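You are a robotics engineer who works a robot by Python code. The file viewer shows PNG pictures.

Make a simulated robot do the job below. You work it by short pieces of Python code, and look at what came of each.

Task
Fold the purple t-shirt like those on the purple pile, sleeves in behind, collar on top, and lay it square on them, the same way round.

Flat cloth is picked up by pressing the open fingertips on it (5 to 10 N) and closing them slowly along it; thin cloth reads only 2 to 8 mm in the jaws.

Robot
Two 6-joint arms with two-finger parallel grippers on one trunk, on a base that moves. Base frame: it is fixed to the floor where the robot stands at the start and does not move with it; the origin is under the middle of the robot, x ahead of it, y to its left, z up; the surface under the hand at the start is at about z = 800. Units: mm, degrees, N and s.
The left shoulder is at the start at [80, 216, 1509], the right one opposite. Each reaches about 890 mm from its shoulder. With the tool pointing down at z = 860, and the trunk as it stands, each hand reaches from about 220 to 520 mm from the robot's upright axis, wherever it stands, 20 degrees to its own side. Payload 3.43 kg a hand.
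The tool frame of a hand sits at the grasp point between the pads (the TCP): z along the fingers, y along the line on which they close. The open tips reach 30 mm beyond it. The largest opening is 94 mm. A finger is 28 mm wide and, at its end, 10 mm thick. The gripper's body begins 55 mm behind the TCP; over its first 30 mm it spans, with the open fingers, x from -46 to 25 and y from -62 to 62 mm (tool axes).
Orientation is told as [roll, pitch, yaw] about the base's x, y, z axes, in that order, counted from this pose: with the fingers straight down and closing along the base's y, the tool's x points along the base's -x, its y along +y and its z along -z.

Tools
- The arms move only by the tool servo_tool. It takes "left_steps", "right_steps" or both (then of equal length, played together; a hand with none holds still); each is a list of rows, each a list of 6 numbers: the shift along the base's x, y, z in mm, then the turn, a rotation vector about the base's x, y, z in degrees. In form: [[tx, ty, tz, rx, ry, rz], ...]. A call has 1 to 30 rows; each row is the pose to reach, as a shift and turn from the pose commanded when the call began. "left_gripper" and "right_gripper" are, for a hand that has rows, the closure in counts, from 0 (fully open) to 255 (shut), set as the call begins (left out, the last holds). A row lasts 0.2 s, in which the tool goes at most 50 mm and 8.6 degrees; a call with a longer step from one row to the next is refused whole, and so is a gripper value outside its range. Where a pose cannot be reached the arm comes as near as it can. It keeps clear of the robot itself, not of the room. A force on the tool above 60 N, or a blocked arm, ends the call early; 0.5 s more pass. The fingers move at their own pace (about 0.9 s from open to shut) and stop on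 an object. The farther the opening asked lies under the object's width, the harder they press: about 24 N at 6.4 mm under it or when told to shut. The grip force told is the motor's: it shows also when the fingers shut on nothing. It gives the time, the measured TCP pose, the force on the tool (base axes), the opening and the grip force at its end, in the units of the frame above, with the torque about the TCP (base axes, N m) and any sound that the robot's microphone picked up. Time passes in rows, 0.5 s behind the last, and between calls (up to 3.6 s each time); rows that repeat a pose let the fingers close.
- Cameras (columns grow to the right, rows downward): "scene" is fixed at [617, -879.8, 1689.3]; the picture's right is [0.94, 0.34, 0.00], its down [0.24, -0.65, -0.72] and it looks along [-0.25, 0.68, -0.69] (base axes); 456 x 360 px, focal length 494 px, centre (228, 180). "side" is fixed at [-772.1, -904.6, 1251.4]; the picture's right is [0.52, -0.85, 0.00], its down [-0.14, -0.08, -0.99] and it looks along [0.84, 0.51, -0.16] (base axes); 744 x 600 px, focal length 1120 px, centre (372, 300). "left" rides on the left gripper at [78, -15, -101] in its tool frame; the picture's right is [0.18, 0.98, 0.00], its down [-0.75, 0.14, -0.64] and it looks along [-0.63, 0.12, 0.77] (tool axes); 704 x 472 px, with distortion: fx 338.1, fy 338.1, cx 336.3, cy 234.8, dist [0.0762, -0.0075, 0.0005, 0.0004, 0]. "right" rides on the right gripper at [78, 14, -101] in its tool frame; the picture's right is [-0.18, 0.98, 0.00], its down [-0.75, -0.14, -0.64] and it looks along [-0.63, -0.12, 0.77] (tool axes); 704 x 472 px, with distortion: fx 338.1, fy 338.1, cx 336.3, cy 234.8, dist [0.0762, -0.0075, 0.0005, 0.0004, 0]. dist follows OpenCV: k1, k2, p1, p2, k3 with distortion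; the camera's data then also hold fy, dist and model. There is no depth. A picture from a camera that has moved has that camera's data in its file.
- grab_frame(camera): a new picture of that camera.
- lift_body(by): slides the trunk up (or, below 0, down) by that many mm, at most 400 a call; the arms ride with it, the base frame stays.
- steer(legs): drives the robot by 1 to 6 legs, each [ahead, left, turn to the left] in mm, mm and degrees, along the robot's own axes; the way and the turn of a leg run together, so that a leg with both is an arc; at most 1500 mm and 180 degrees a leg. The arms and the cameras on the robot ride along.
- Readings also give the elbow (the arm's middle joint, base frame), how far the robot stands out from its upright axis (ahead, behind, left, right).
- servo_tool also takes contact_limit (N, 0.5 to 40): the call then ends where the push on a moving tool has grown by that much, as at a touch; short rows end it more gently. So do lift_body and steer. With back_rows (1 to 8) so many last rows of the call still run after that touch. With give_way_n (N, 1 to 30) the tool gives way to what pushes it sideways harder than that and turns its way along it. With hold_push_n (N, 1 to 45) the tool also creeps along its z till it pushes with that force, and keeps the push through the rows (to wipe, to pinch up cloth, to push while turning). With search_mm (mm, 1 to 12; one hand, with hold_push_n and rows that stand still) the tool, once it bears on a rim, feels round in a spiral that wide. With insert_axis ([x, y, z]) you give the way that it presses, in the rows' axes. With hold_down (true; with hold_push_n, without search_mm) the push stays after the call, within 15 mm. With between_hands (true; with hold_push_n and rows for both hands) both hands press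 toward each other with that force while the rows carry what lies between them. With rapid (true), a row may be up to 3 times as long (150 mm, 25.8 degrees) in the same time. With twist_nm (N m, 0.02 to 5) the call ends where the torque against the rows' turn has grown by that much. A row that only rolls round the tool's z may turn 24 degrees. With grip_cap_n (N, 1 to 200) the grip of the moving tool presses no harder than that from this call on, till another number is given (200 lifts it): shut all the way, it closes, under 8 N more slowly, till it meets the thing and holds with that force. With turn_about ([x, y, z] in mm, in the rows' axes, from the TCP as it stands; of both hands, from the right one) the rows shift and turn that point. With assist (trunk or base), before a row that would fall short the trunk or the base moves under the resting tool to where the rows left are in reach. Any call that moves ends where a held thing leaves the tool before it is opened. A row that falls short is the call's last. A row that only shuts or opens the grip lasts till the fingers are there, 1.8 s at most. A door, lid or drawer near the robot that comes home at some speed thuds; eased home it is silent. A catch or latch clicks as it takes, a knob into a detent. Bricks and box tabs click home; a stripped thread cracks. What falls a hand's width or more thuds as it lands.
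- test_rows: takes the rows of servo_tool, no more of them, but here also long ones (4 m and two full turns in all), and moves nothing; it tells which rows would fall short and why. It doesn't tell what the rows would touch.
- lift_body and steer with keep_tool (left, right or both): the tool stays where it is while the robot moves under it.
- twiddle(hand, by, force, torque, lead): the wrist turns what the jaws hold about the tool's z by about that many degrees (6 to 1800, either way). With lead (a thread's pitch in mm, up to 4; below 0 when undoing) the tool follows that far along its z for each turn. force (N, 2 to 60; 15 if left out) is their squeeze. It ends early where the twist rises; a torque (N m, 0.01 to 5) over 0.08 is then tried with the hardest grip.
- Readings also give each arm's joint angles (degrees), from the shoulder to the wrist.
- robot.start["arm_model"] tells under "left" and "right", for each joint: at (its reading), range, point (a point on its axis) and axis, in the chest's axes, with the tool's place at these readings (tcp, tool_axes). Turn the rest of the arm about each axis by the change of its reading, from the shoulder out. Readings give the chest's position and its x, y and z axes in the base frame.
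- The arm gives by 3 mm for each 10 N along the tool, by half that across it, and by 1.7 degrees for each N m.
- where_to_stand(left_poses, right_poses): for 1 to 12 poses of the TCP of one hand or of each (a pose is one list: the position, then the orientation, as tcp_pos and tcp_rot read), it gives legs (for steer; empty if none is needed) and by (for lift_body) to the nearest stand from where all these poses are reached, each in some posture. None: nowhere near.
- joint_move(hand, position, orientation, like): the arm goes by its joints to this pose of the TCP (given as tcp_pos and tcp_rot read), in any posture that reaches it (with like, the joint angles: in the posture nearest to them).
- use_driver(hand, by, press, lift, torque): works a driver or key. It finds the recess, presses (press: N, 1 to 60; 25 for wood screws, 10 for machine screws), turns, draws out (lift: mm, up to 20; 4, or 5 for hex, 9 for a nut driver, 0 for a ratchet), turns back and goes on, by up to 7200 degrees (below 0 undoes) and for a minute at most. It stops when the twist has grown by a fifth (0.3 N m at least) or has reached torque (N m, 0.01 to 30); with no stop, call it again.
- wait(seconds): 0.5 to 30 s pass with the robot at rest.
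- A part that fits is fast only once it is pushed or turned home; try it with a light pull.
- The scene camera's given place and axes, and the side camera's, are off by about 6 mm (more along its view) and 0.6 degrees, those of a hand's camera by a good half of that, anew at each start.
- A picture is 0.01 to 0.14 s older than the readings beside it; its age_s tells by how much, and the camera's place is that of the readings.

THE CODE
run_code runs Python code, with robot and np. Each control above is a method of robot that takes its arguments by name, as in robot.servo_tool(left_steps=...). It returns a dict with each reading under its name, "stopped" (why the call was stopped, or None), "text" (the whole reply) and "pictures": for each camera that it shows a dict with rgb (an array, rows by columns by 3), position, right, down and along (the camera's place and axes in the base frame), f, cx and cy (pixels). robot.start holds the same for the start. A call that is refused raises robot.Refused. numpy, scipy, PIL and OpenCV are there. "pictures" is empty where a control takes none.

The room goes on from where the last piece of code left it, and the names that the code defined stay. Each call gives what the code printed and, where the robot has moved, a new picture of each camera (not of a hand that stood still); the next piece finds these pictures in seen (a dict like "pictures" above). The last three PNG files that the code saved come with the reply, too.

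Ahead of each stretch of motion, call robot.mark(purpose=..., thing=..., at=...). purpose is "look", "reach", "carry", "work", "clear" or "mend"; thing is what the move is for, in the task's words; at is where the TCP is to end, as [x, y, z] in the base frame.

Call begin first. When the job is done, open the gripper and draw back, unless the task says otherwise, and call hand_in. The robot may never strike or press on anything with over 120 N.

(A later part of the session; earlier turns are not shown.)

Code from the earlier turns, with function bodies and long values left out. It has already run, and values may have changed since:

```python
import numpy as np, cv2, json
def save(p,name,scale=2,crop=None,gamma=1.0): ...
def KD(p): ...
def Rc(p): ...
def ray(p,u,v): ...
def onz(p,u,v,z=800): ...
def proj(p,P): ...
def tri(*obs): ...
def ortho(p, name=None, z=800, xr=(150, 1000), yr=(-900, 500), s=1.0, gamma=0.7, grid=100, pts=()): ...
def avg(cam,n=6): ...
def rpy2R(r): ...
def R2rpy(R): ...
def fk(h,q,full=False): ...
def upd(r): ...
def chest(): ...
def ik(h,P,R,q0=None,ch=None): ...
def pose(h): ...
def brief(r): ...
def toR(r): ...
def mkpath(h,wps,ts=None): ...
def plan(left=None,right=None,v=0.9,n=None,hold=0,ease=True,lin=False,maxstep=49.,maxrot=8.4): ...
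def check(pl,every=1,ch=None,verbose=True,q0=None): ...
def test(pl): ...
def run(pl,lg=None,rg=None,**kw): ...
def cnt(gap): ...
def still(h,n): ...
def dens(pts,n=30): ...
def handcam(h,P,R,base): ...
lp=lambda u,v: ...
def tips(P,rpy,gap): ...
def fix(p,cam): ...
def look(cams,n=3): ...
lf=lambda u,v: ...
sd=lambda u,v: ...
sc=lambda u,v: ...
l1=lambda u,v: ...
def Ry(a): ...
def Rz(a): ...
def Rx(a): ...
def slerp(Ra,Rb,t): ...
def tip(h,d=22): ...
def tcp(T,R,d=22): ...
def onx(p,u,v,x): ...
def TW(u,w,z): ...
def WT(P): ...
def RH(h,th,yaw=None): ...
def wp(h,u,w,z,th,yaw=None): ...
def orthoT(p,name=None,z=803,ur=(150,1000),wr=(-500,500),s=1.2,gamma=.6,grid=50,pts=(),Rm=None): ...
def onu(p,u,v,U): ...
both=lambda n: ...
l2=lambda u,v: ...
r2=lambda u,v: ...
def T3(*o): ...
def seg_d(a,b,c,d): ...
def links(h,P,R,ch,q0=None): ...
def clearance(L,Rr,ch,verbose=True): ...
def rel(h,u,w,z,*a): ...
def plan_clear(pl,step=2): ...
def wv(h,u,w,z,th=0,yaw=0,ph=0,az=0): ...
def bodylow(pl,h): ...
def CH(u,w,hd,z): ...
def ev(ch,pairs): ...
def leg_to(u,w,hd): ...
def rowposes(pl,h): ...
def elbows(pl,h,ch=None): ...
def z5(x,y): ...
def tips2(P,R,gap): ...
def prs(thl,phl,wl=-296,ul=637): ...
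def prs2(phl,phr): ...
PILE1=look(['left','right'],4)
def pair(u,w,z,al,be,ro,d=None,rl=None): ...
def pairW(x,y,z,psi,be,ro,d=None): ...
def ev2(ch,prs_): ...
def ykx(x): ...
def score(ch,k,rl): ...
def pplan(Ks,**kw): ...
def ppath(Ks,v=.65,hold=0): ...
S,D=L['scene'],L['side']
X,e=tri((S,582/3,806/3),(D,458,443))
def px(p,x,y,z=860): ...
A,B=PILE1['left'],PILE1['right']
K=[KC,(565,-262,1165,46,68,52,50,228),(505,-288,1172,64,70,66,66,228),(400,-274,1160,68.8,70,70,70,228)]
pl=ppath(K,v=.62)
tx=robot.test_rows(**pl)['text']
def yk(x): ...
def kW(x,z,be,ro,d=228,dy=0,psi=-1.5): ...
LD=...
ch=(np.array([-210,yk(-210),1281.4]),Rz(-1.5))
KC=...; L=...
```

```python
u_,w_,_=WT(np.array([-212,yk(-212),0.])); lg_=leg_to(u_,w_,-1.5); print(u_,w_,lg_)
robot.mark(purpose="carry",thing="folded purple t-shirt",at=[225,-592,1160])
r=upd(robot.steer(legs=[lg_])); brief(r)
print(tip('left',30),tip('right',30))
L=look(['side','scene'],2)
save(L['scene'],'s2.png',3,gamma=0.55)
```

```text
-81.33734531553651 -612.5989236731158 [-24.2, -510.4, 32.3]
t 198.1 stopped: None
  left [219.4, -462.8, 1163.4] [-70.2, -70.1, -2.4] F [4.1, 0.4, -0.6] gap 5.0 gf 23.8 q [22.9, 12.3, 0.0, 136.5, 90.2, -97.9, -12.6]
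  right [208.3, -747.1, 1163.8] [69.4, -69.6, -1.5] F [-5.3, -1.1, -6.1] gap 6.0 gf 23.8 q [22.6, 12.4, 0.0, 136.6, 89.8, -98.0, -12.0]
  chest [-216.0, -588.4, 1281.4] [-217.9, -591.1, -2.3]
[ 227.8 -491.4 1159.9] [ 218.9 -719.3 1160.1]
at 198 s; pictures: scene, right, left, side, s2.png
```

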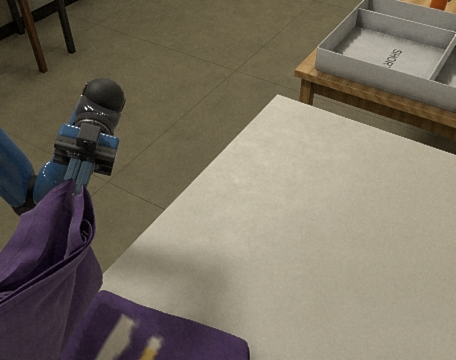

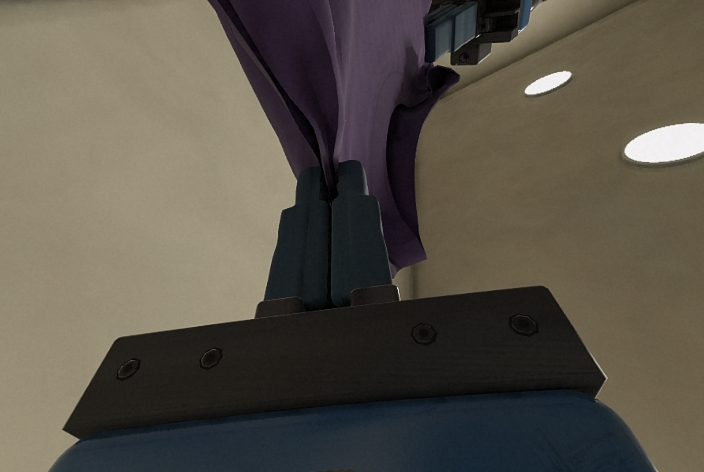

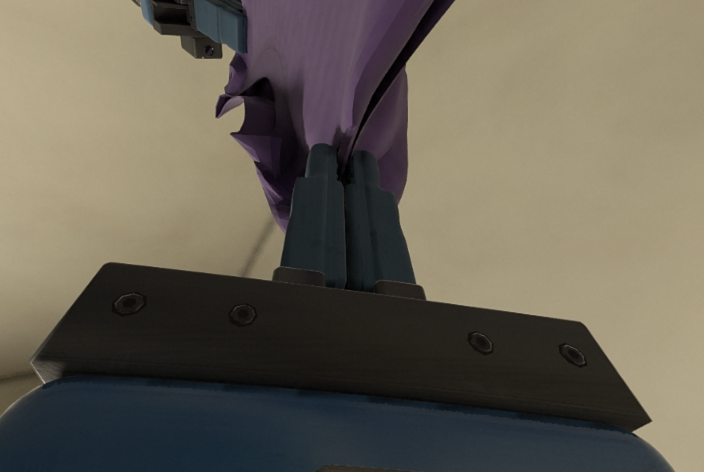

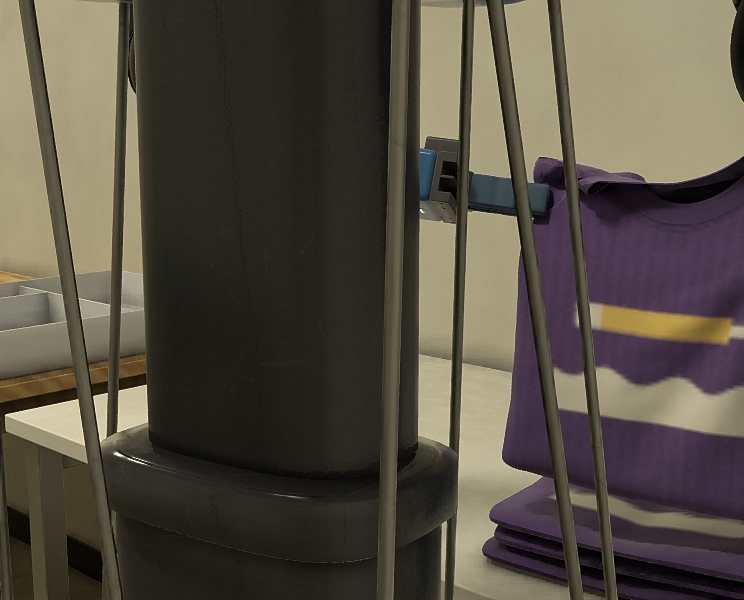

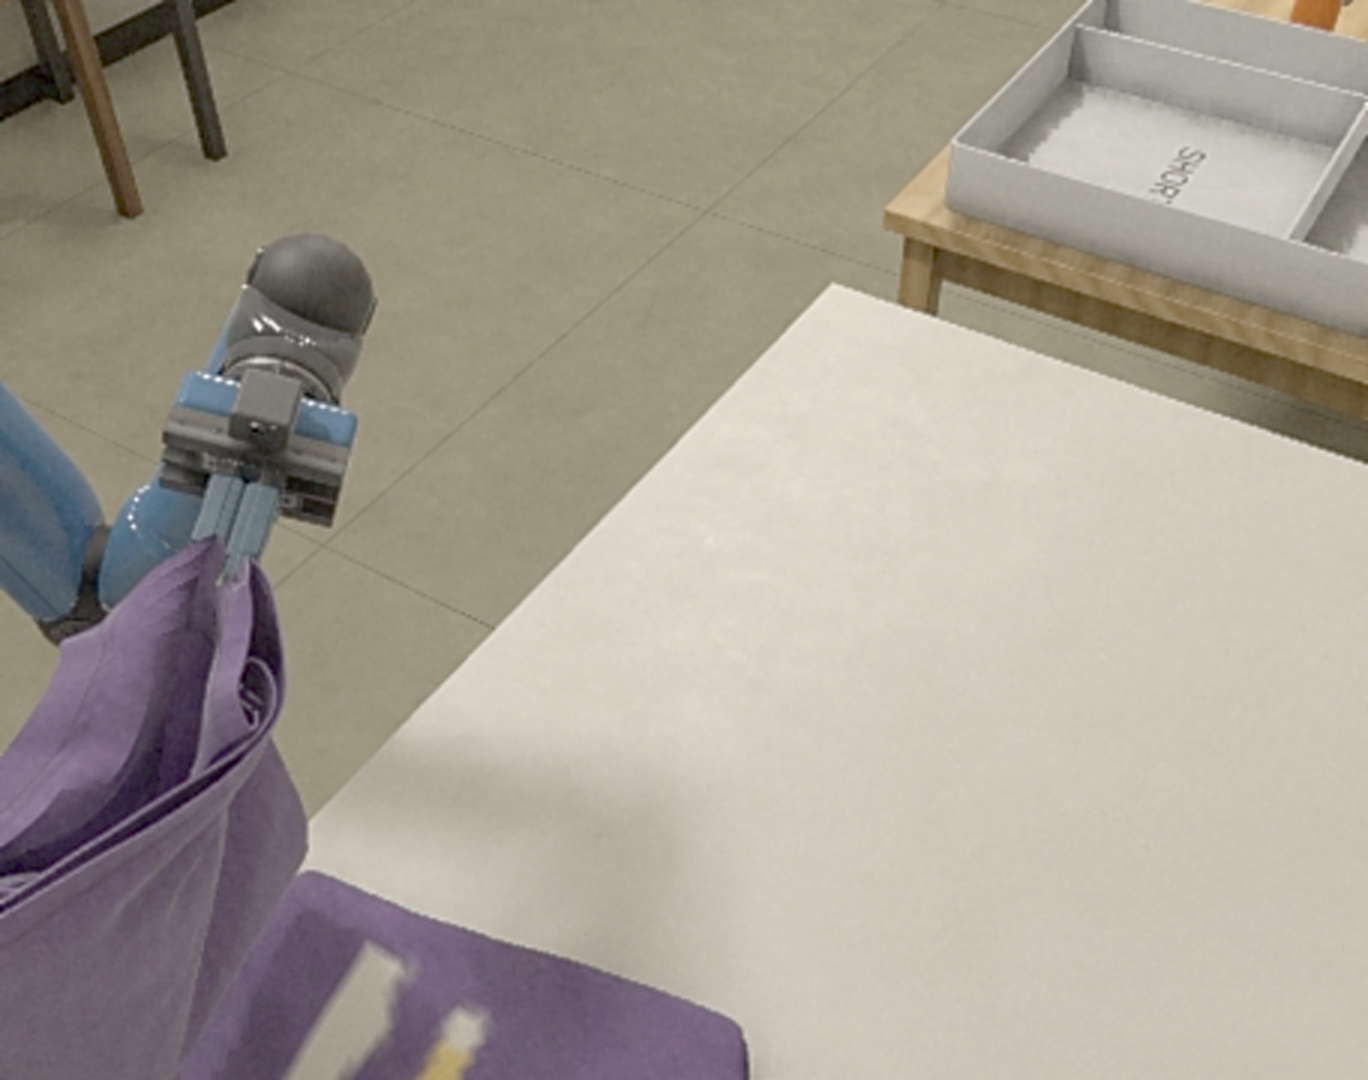

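```python
L=look(['side','scene','left','right'],4)
S,D=L['scene'],L['side']
print('bottom-left corner',tri((S,306/3,852/3),(D,503,461)))
save(D,'sd.png',5,crop=(470,120,744,300),gamma=.5)
save(D,'sd2.png',5,crop=(470,400,744,600),gamma=.5)
save(L['left'],'l1.png',4,crop=(130,0,480,260),gamma=.55)
```

```text
bottom-left corner (array([ 212.6, -459.4,  905.3]), [3.0, 3.0])
at 199 s; pictures: sd.png, sd2.png, l1.png
```

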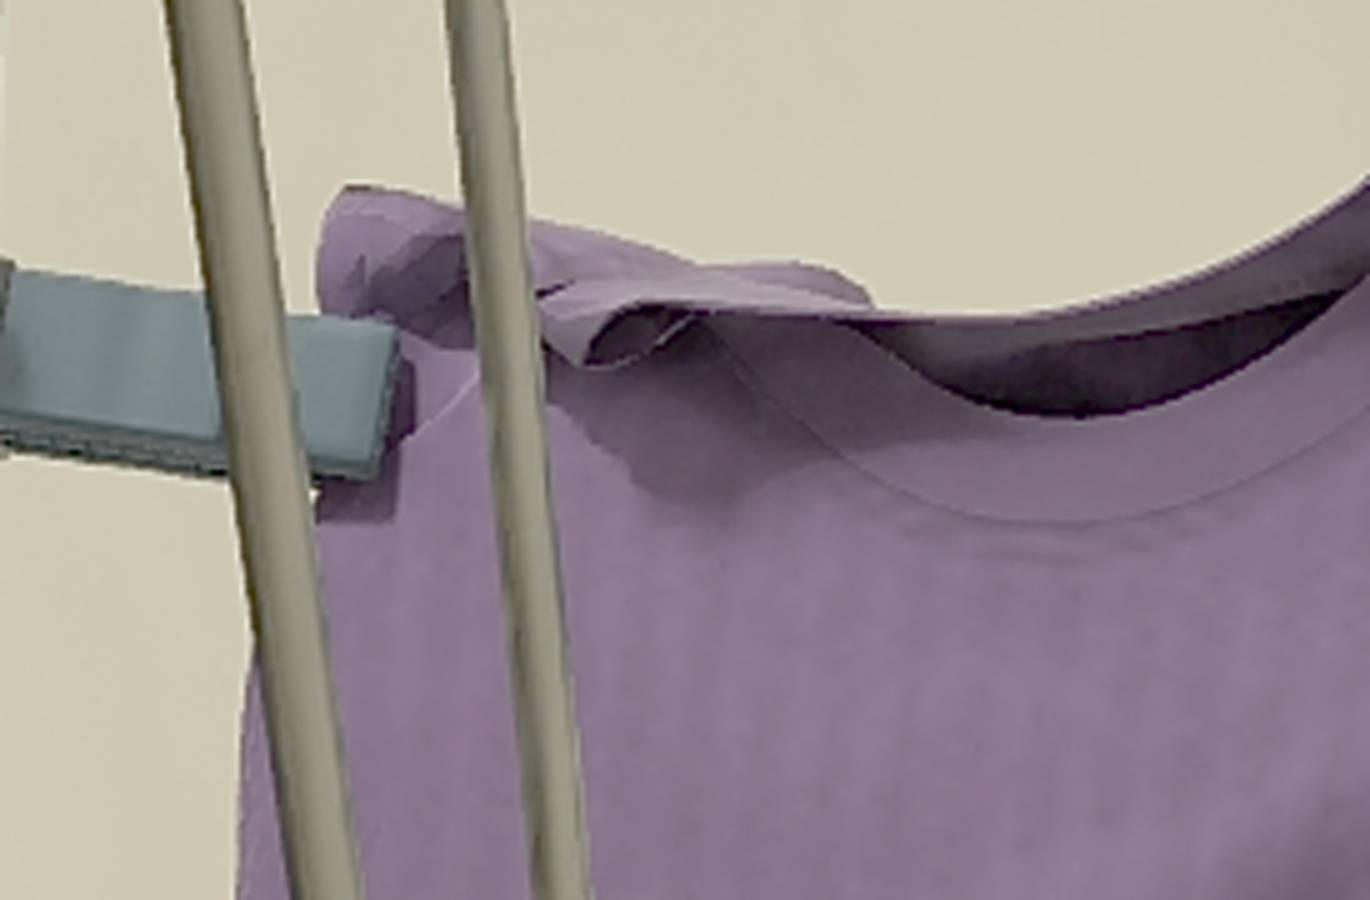

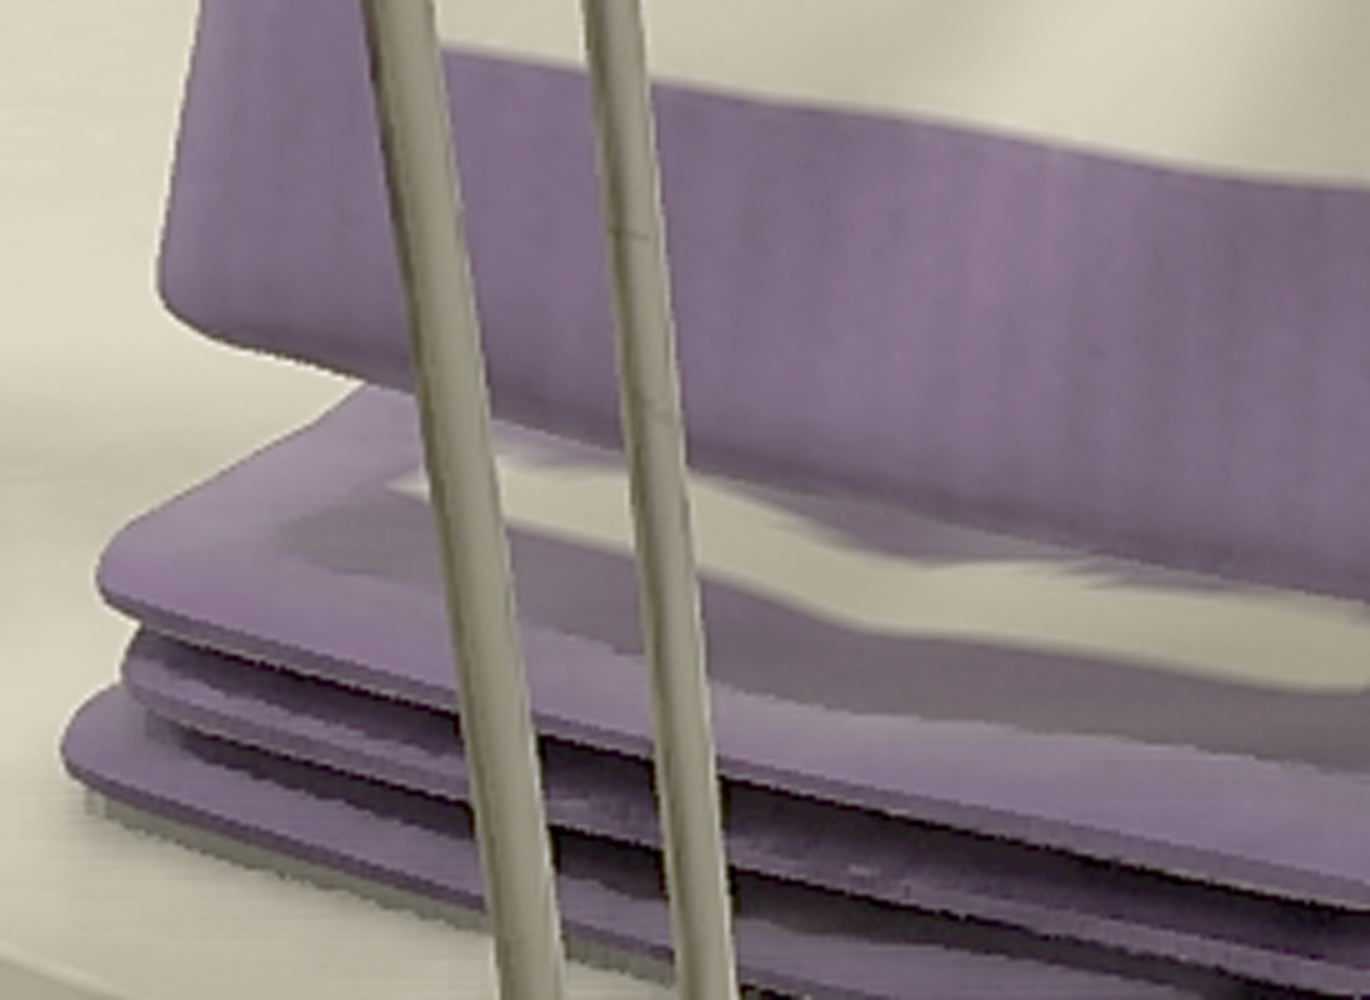

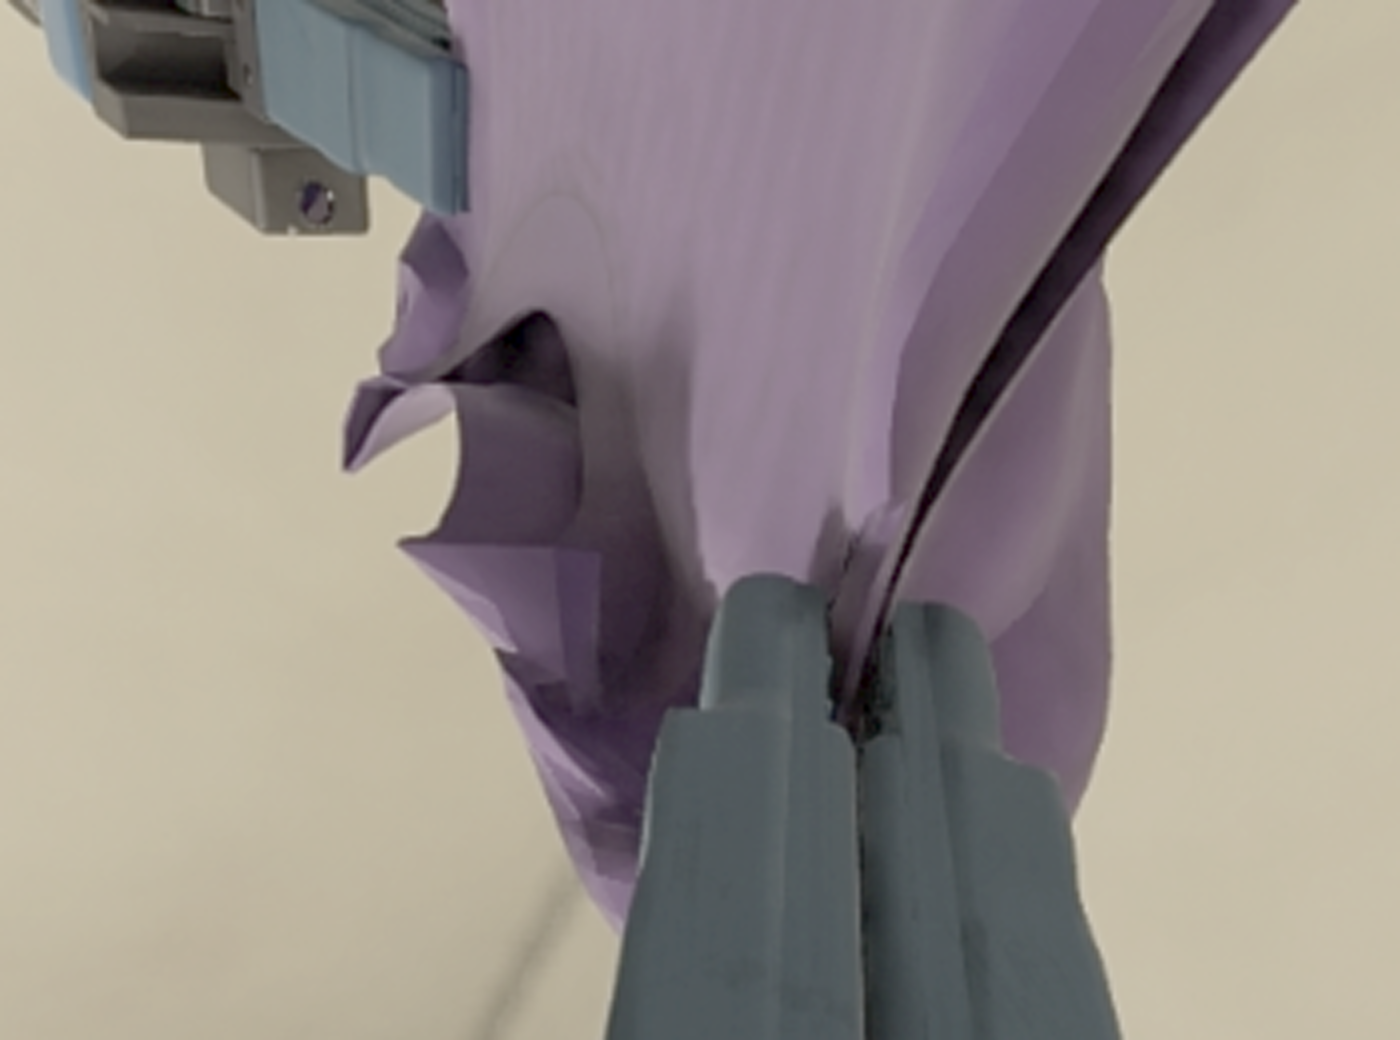

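```python
a,b=tip('left',30),tip('right',30); m=(a+b)/2; um,wm,_=WT(m); al=np.degrees(np.arctan2(*(WT(a)-WT(b))[1::-1]))
KC=(um,wm,m[2],al,70,70,70,228); print(KC)
K=[KC,kW(204,1140,60,70,dy=-4),kW(204,1112,52,70,dy=-4),kW(240,1104,50,69,dy=-4),kW(292,1081,47,68,dy=-4),kW(358,1030,40,65,dy=-4)]
pl=ppath(K,v=.5); print(len(pl['left_steps']))
check(pl); print(elbows(pl,'right')[::3])
tx=robot.test_rows(**pl)['text'];print(tx[:300])
if 'short' not in tx:
    robot.mark(purpose="carry",thing="folded purple t-shirt onto the purple pile",at=[453,-601,885])
    r=run(pl); KC=K[-1]
    L=look(['side','scene','left','right'],2)
    S,D=L['scene'],L['side']
    save(S,'s2.png',5,crop=(0,170,270,360),gamma=0.55)
    save(D,'sd.png',3.5,crop=(440,220,744,600),gamma=.5)
```

```text
(np.float64(349.0712737919915), np.float64(-542.6545332154601), np.float64(1160.0308756302395), np.float64(100.27852364179853), 70, 70, 70, 228)
14
left rows 14 max err 0.0 at 0 qend [ 16.1  20.5   0.  104.4  73.5 -99.6  -9.1] max dq 4.0
right rows 14 max err 0.0 at 0 qend [ 12.9  20.9   0.  103.7  72.8 -98.2  -9. ] max dq 4.0
[[-45, -854, 935], [-59, -846, 930], [-46, -846, 933], [-14, -849, 945], [11, -851, 955]]
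every row is in reach
t 202.5 stopped: None
  left [352.6, -459.0, 1040.3] [-64.9, -40.2, -1.5] F [3.6, 0.8, -3.1] gap 5.0 gf 24.0 q [16.2, 20.4, 0.0, 104.7, 73.6, -99.5, -9.1]
  right [345.7, -742.0, 1039.4] [64.8, -40.0, -1.5] F [-5.0, -0.1, -5.1] gap 5.8 gf 23.7 q [12.9, 20.9, 0.0, 103.8, 72.5, -98.3, -8.9]
  chest [-216.6, -589.9, 1281.4] [-218.0, -591.6, -2.3]
  wall 113.1
at 203 s; pictures: scene, right, left, side, s2.png, sd.png
```

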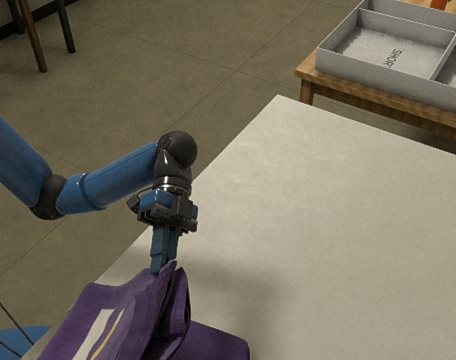

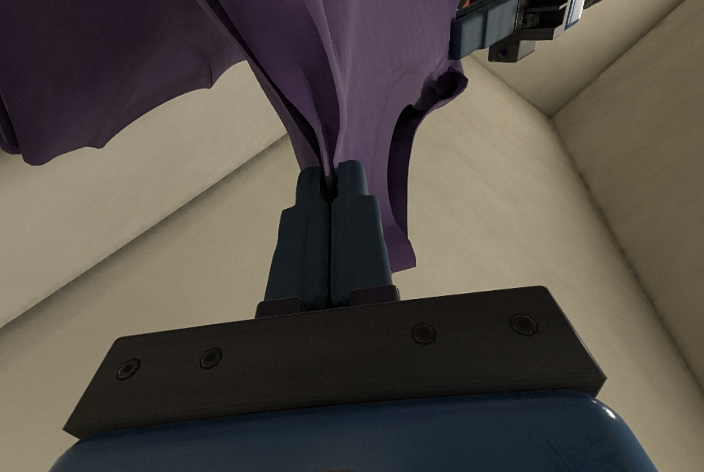

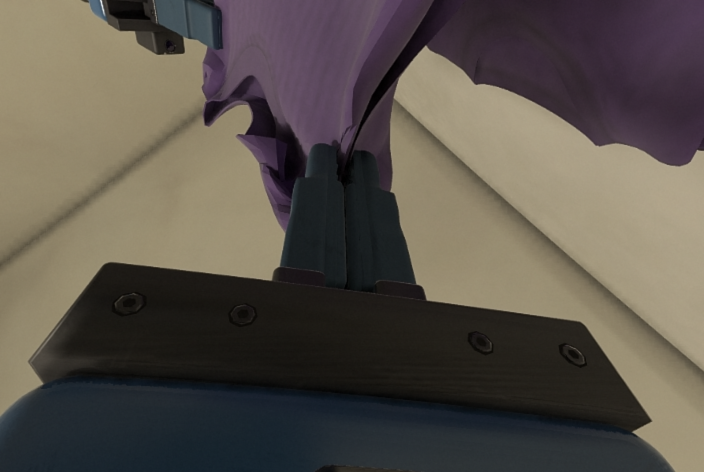

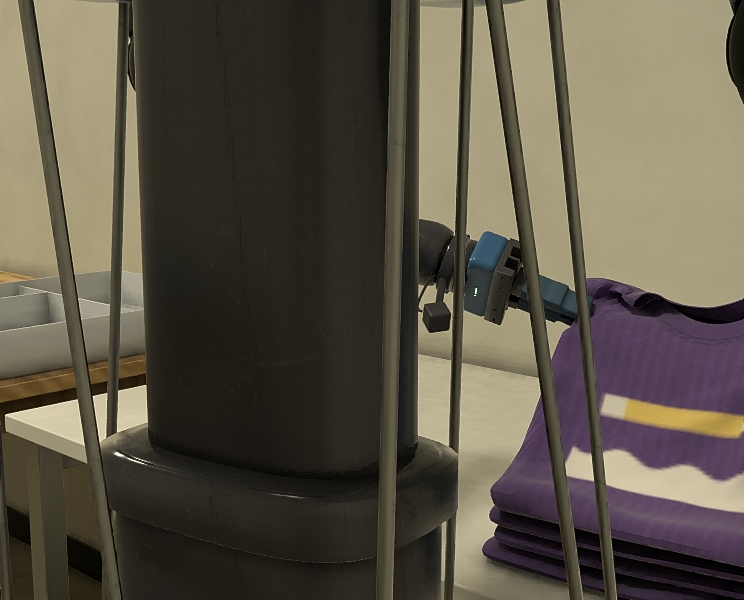

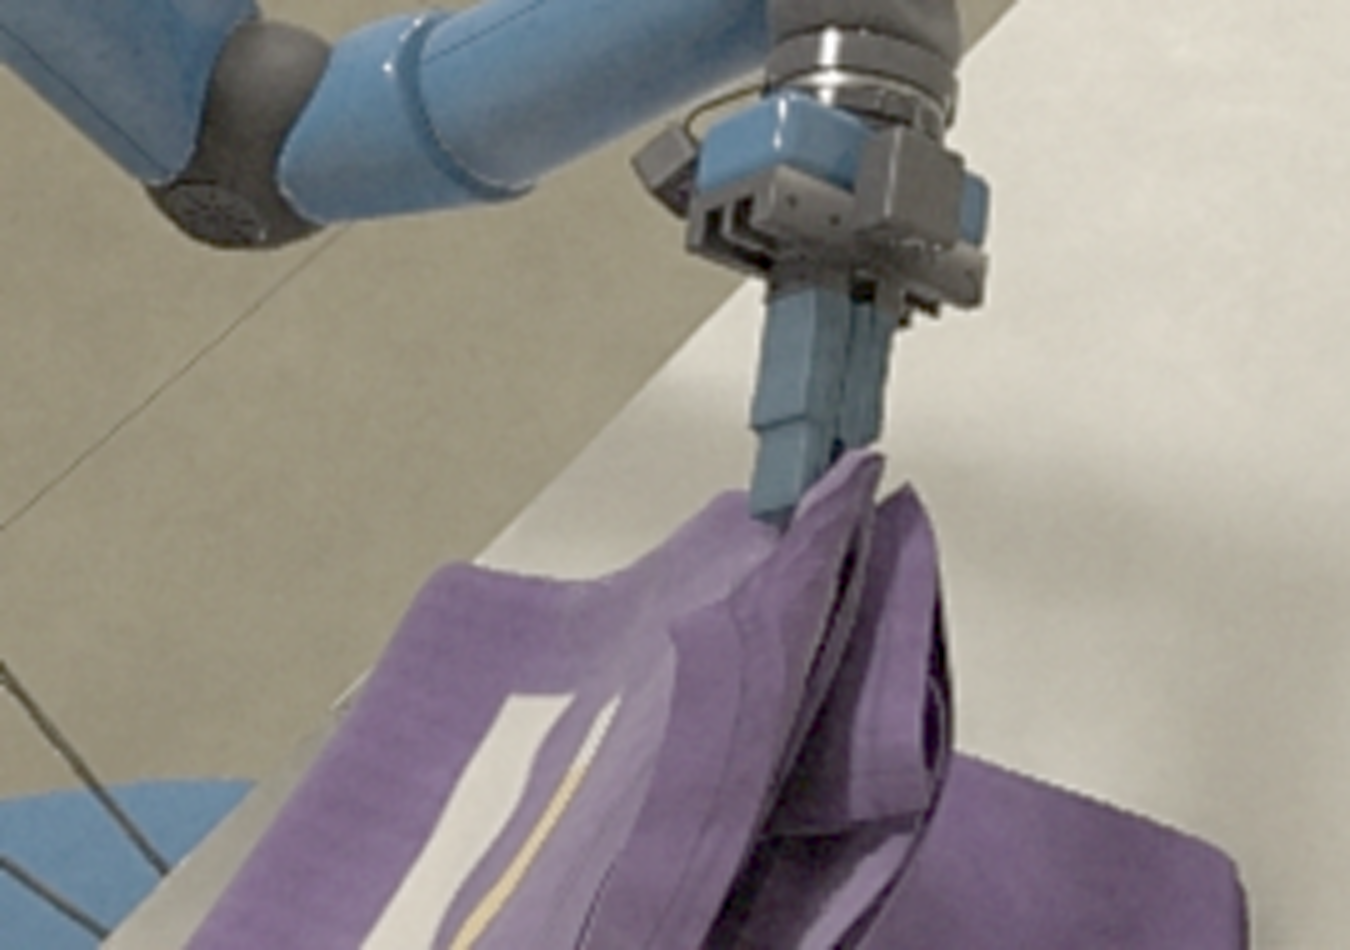

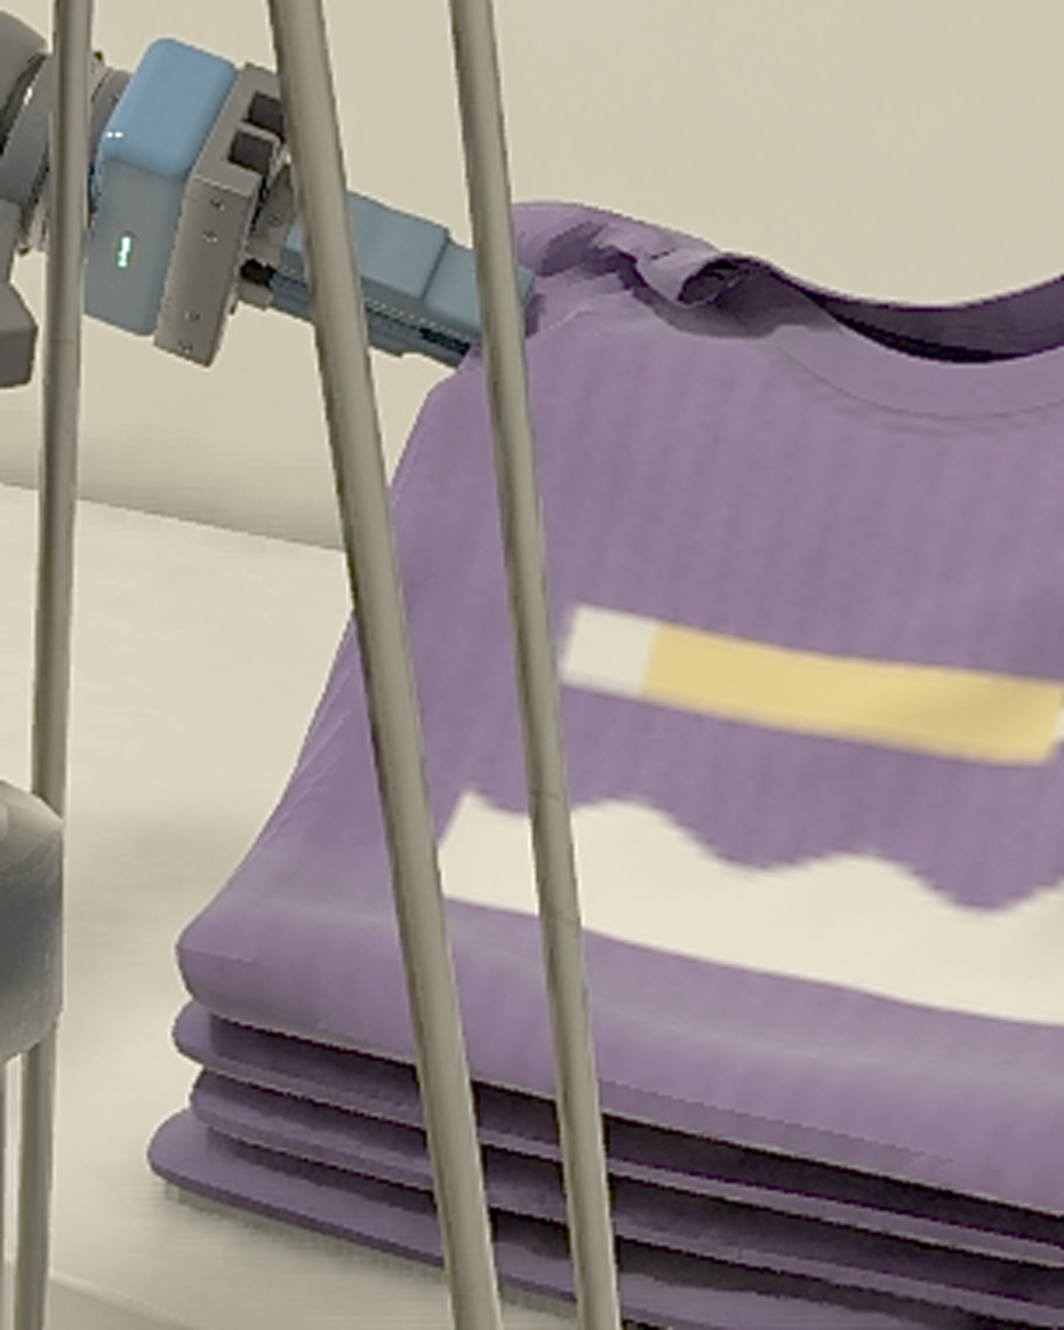

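```python
LL,RR=L['left'],L['right']
print('my near-left corner',tri((S,90,283),(D,491,491)))
print('pile right neck',tri((RR,103,148),(LL,477,83)))
print('pile left neck',tri((RR,210,88),(LL,600,146)))
for z in(845,852,860): print(z,'right corner',onz(RR,25,162,z),'left corner',onz(LL,692,163,z),'right edge',onz(RR,8,120,z))
ortho(RR,'p2.png',z=850,xr=(300,600),yr=(-800,-400),s=2.5,grid=20,gamma=.45)
ortho(LL,'p1.png',z=850,xr=(300,600),yr=(-800,-400),s=2.5,grid=20,gamma=.45)
```

```text
my near-left corner (array([ 181.1, -458.7,  886. ]), [0.5, 0.5])
pile right neck (array([ 534.7, -669.8,  841. ]), [5.3, 5.3])
pile left neck (array([ 540.9, -523.9,  839.1]), [3.8, 3.8])
845 right corner [ 510.9 -727.8  845. ] left corner [ 505.1 -459.8  845. ] right edge [ 471.4 -726.4  845. ]
852 right corner [ 501.1 -731.4  852. ] left corner [ 496.  -456.5  852. ] right edge [ 463.1 -730.1  852. ]
860 right corner [ 489.9 -735.5  860. ] left corner [ 485.6 -452.8  860. ] right edge [ 453.5 -734.2  860. ]
at 203 s; pictures: p2.png, p1.png
```

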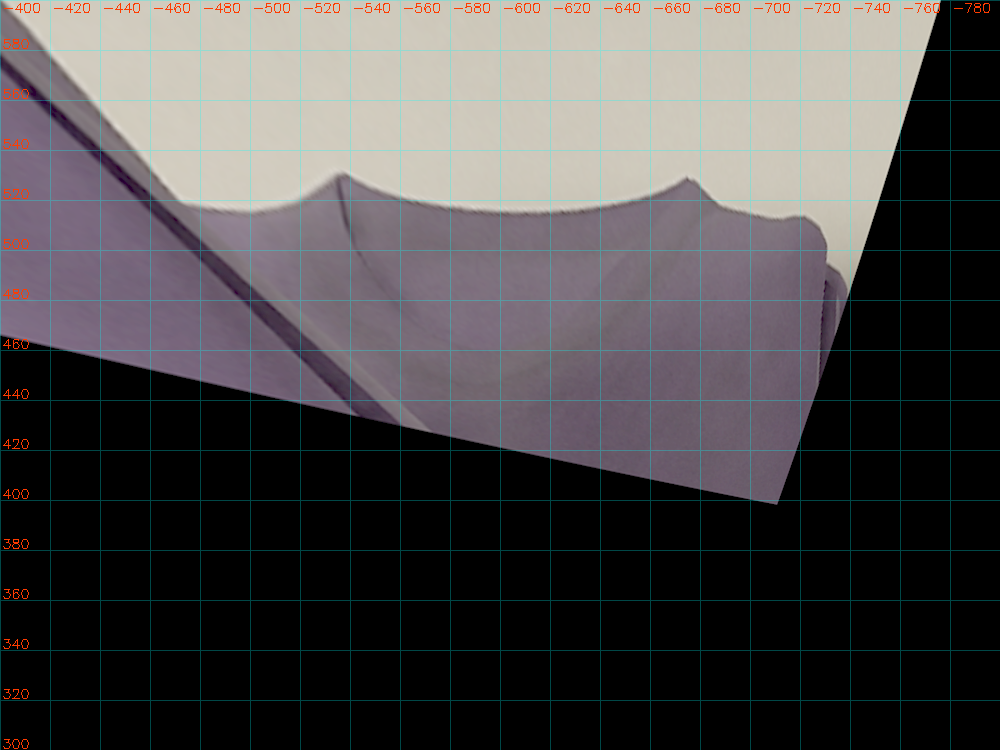

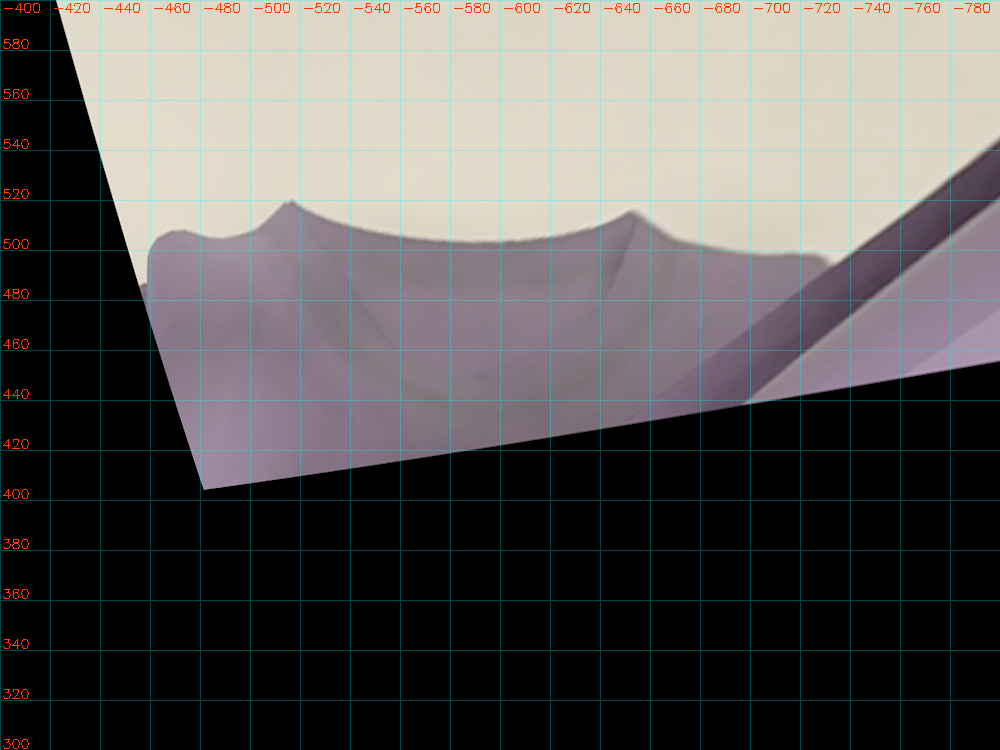

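```python
K=[KC,kW(399,984,27,62,229,dy=-1),kW(428,938,10,59,230,dy=1),kW(446,903,-8,56,230,dy=2),kW(453,880,-4,55,230,dy=2)]
pl=ppath(K,v=.5); print(len(pl['left_steps']))
check(pl); print(bodylow(pl,'right')[-3:],bodylow(pl,'left')[-3:])
tx=robot.test_rows(**pl)['text'];print(tx[:300])
if 'short' not in tx:
    r=run(pl); KC=K[-1]
    L=look(['side','scene','left','right'],3)
    S,D=L['scene'],L['side']
    save(S,'s2.png',5,crop=(20,220,300,360),gamma=0.55)
    save(D,'sd.png',4.5,crop=(440,360,744,600),gamma=.5)
```

```text
15
left rows 15 max err 0.0 at 0 qend [ 10.8  46.6   0.   42.1  54.2 -99.6  -3.6] max dq 9.0
right rows 15 max err 0.0 at 0 qend [  6.7  47.3   0.   40.6  54.4 -97.2  -2.8] max dq 10.0
[[486.0, -817.0, 892.0], [491.0, -817.0, 879.0], [493.0, -817.0, 875.0]] [[497.0, -377.0, 892.0], [503.0, -377.0, 879.0], [504.0, -377.0, 875.0]]
every row is in reach
t 210.7 stopped: None
  left [457.8, -456.3, 896.6] [-55.2, 4.2, -1.8] F [1.1, 1.2, 1.7] gap 5.0 gf 24.3 q [10.8, 46.9, 0.0, 41.2, 54.3, -99.7, -4.1]
  right [450.1, -734.6, 897.9] [55.5, 3.9, -1.6] F [-2.4, 0.0, -2.8] gap 5.8 gf 24.4 q [6.7, 46.9, 0.0, 41.3, 54.9, -97.3, -2.5]
  chest [-216.7, -590.0, 1281.4] [-218.0, -591.6, -2.3]
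  wall 150.4
at 211 s; pictures: scene, right, left, side, s2.png, sd.png
```

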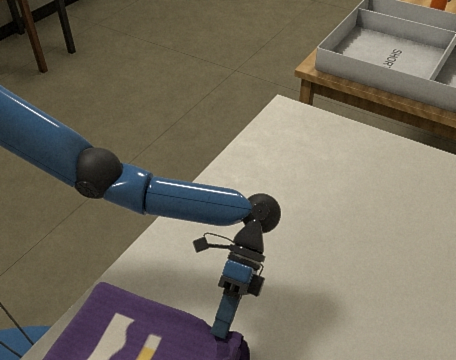

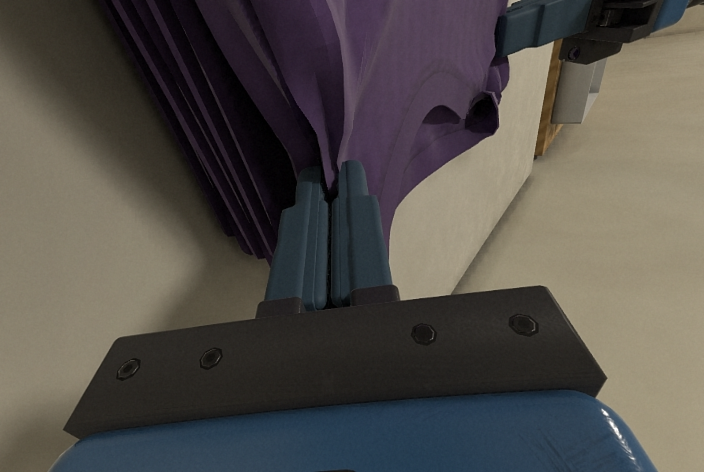

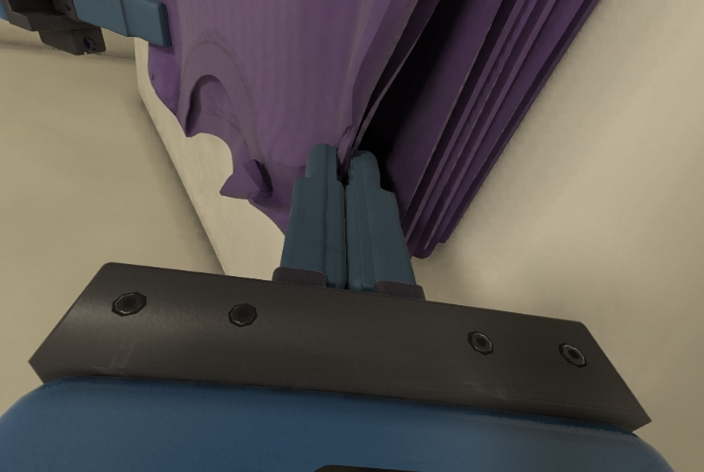

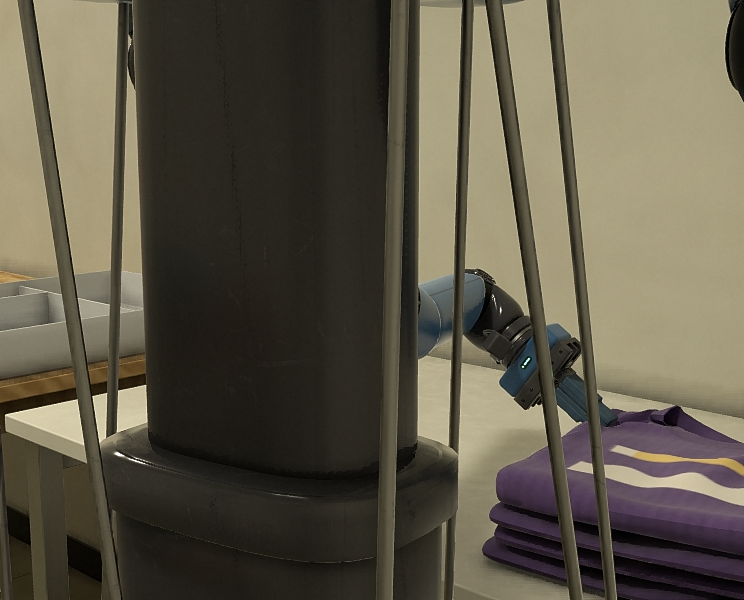

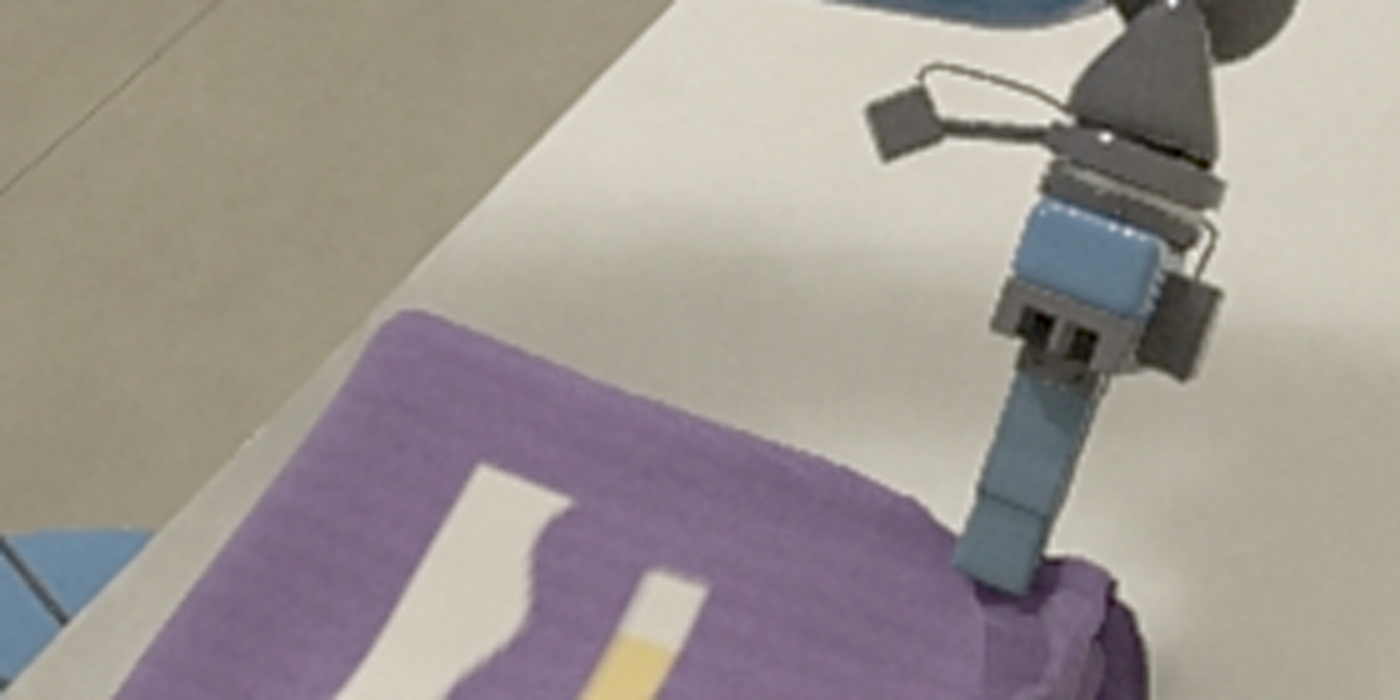

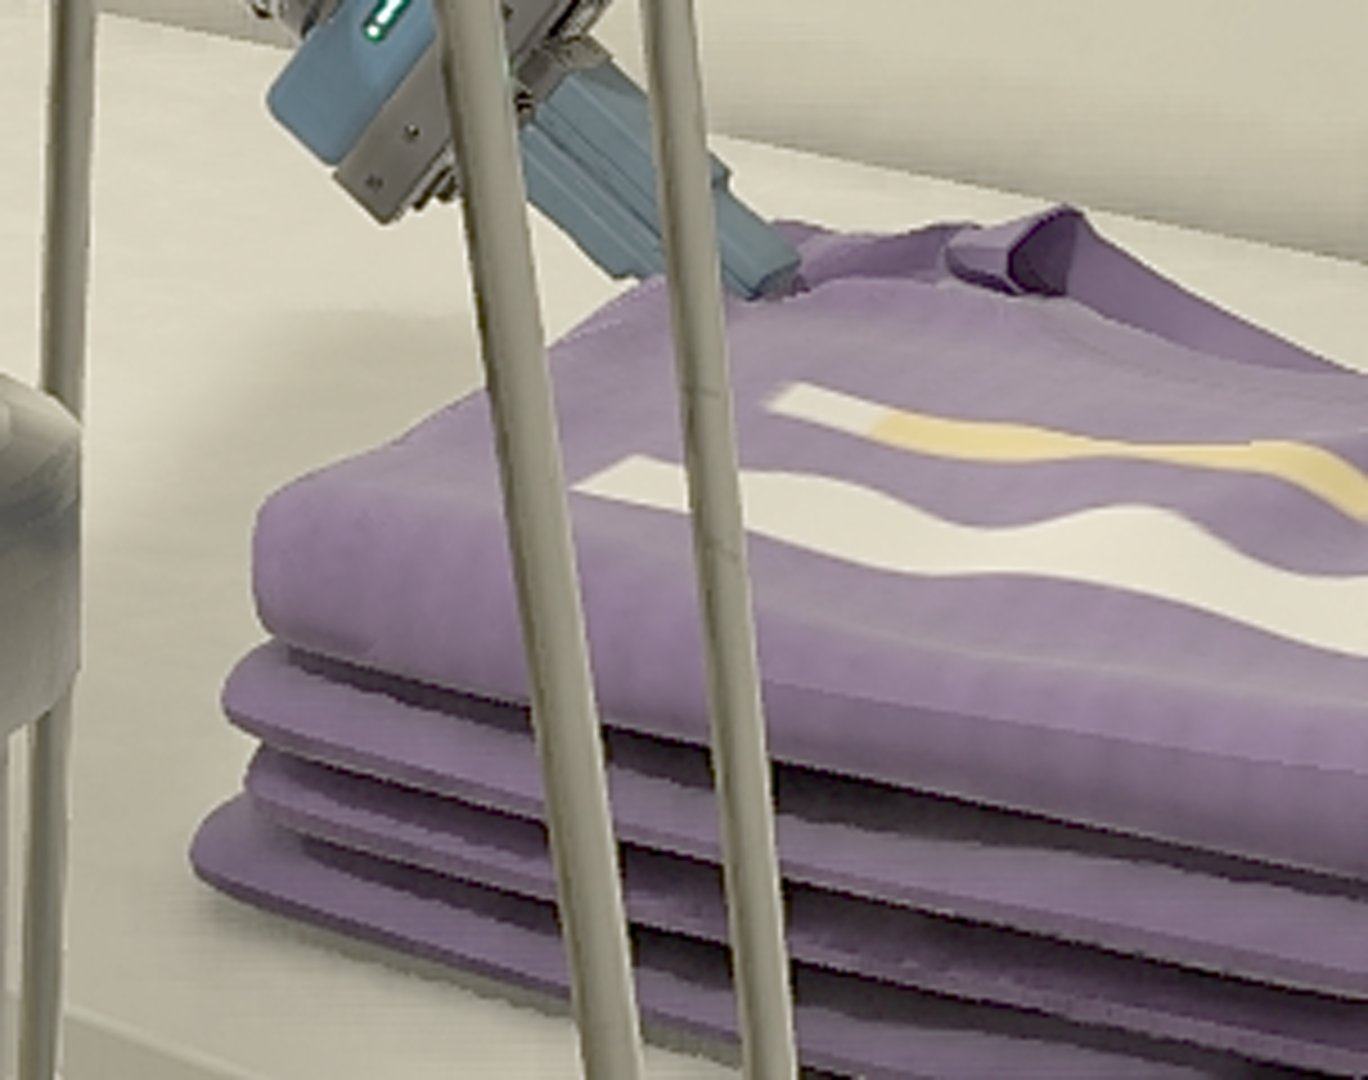

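```python
LL,RR=L['left'],L['right']
print('my near-left corner',tri((S,100,283),(D,497,478)))
print('curl tip',tri((LL,221,191),(D,677,406)))
print('curl tip',tri((LL,221,191),(RR,496,132)))
save(LL,'l1.png',5,crop=(120,40,400,270),gamma=.5)
save(RR,'r1.png',5,crop=(330,0,600,240),gamma=.5)
ortho(S,'p3.png',z=880,xr=(150,600),yr=(-660,-400),s=3,grid=20,gamma=.55)
```

```text
my near-left corner (array([ 202.5, -455.1,  892. ]), [0.2, 0.2])
curl tip (array([ 495.6, -544.9,  908.4]), [2.7, 2.7])
curl tip (array([ 502.1, -554.5,  903.3]), [1.6, 1.6])
at 211 s; pictures: l1.png, r1.png, p3.png
```

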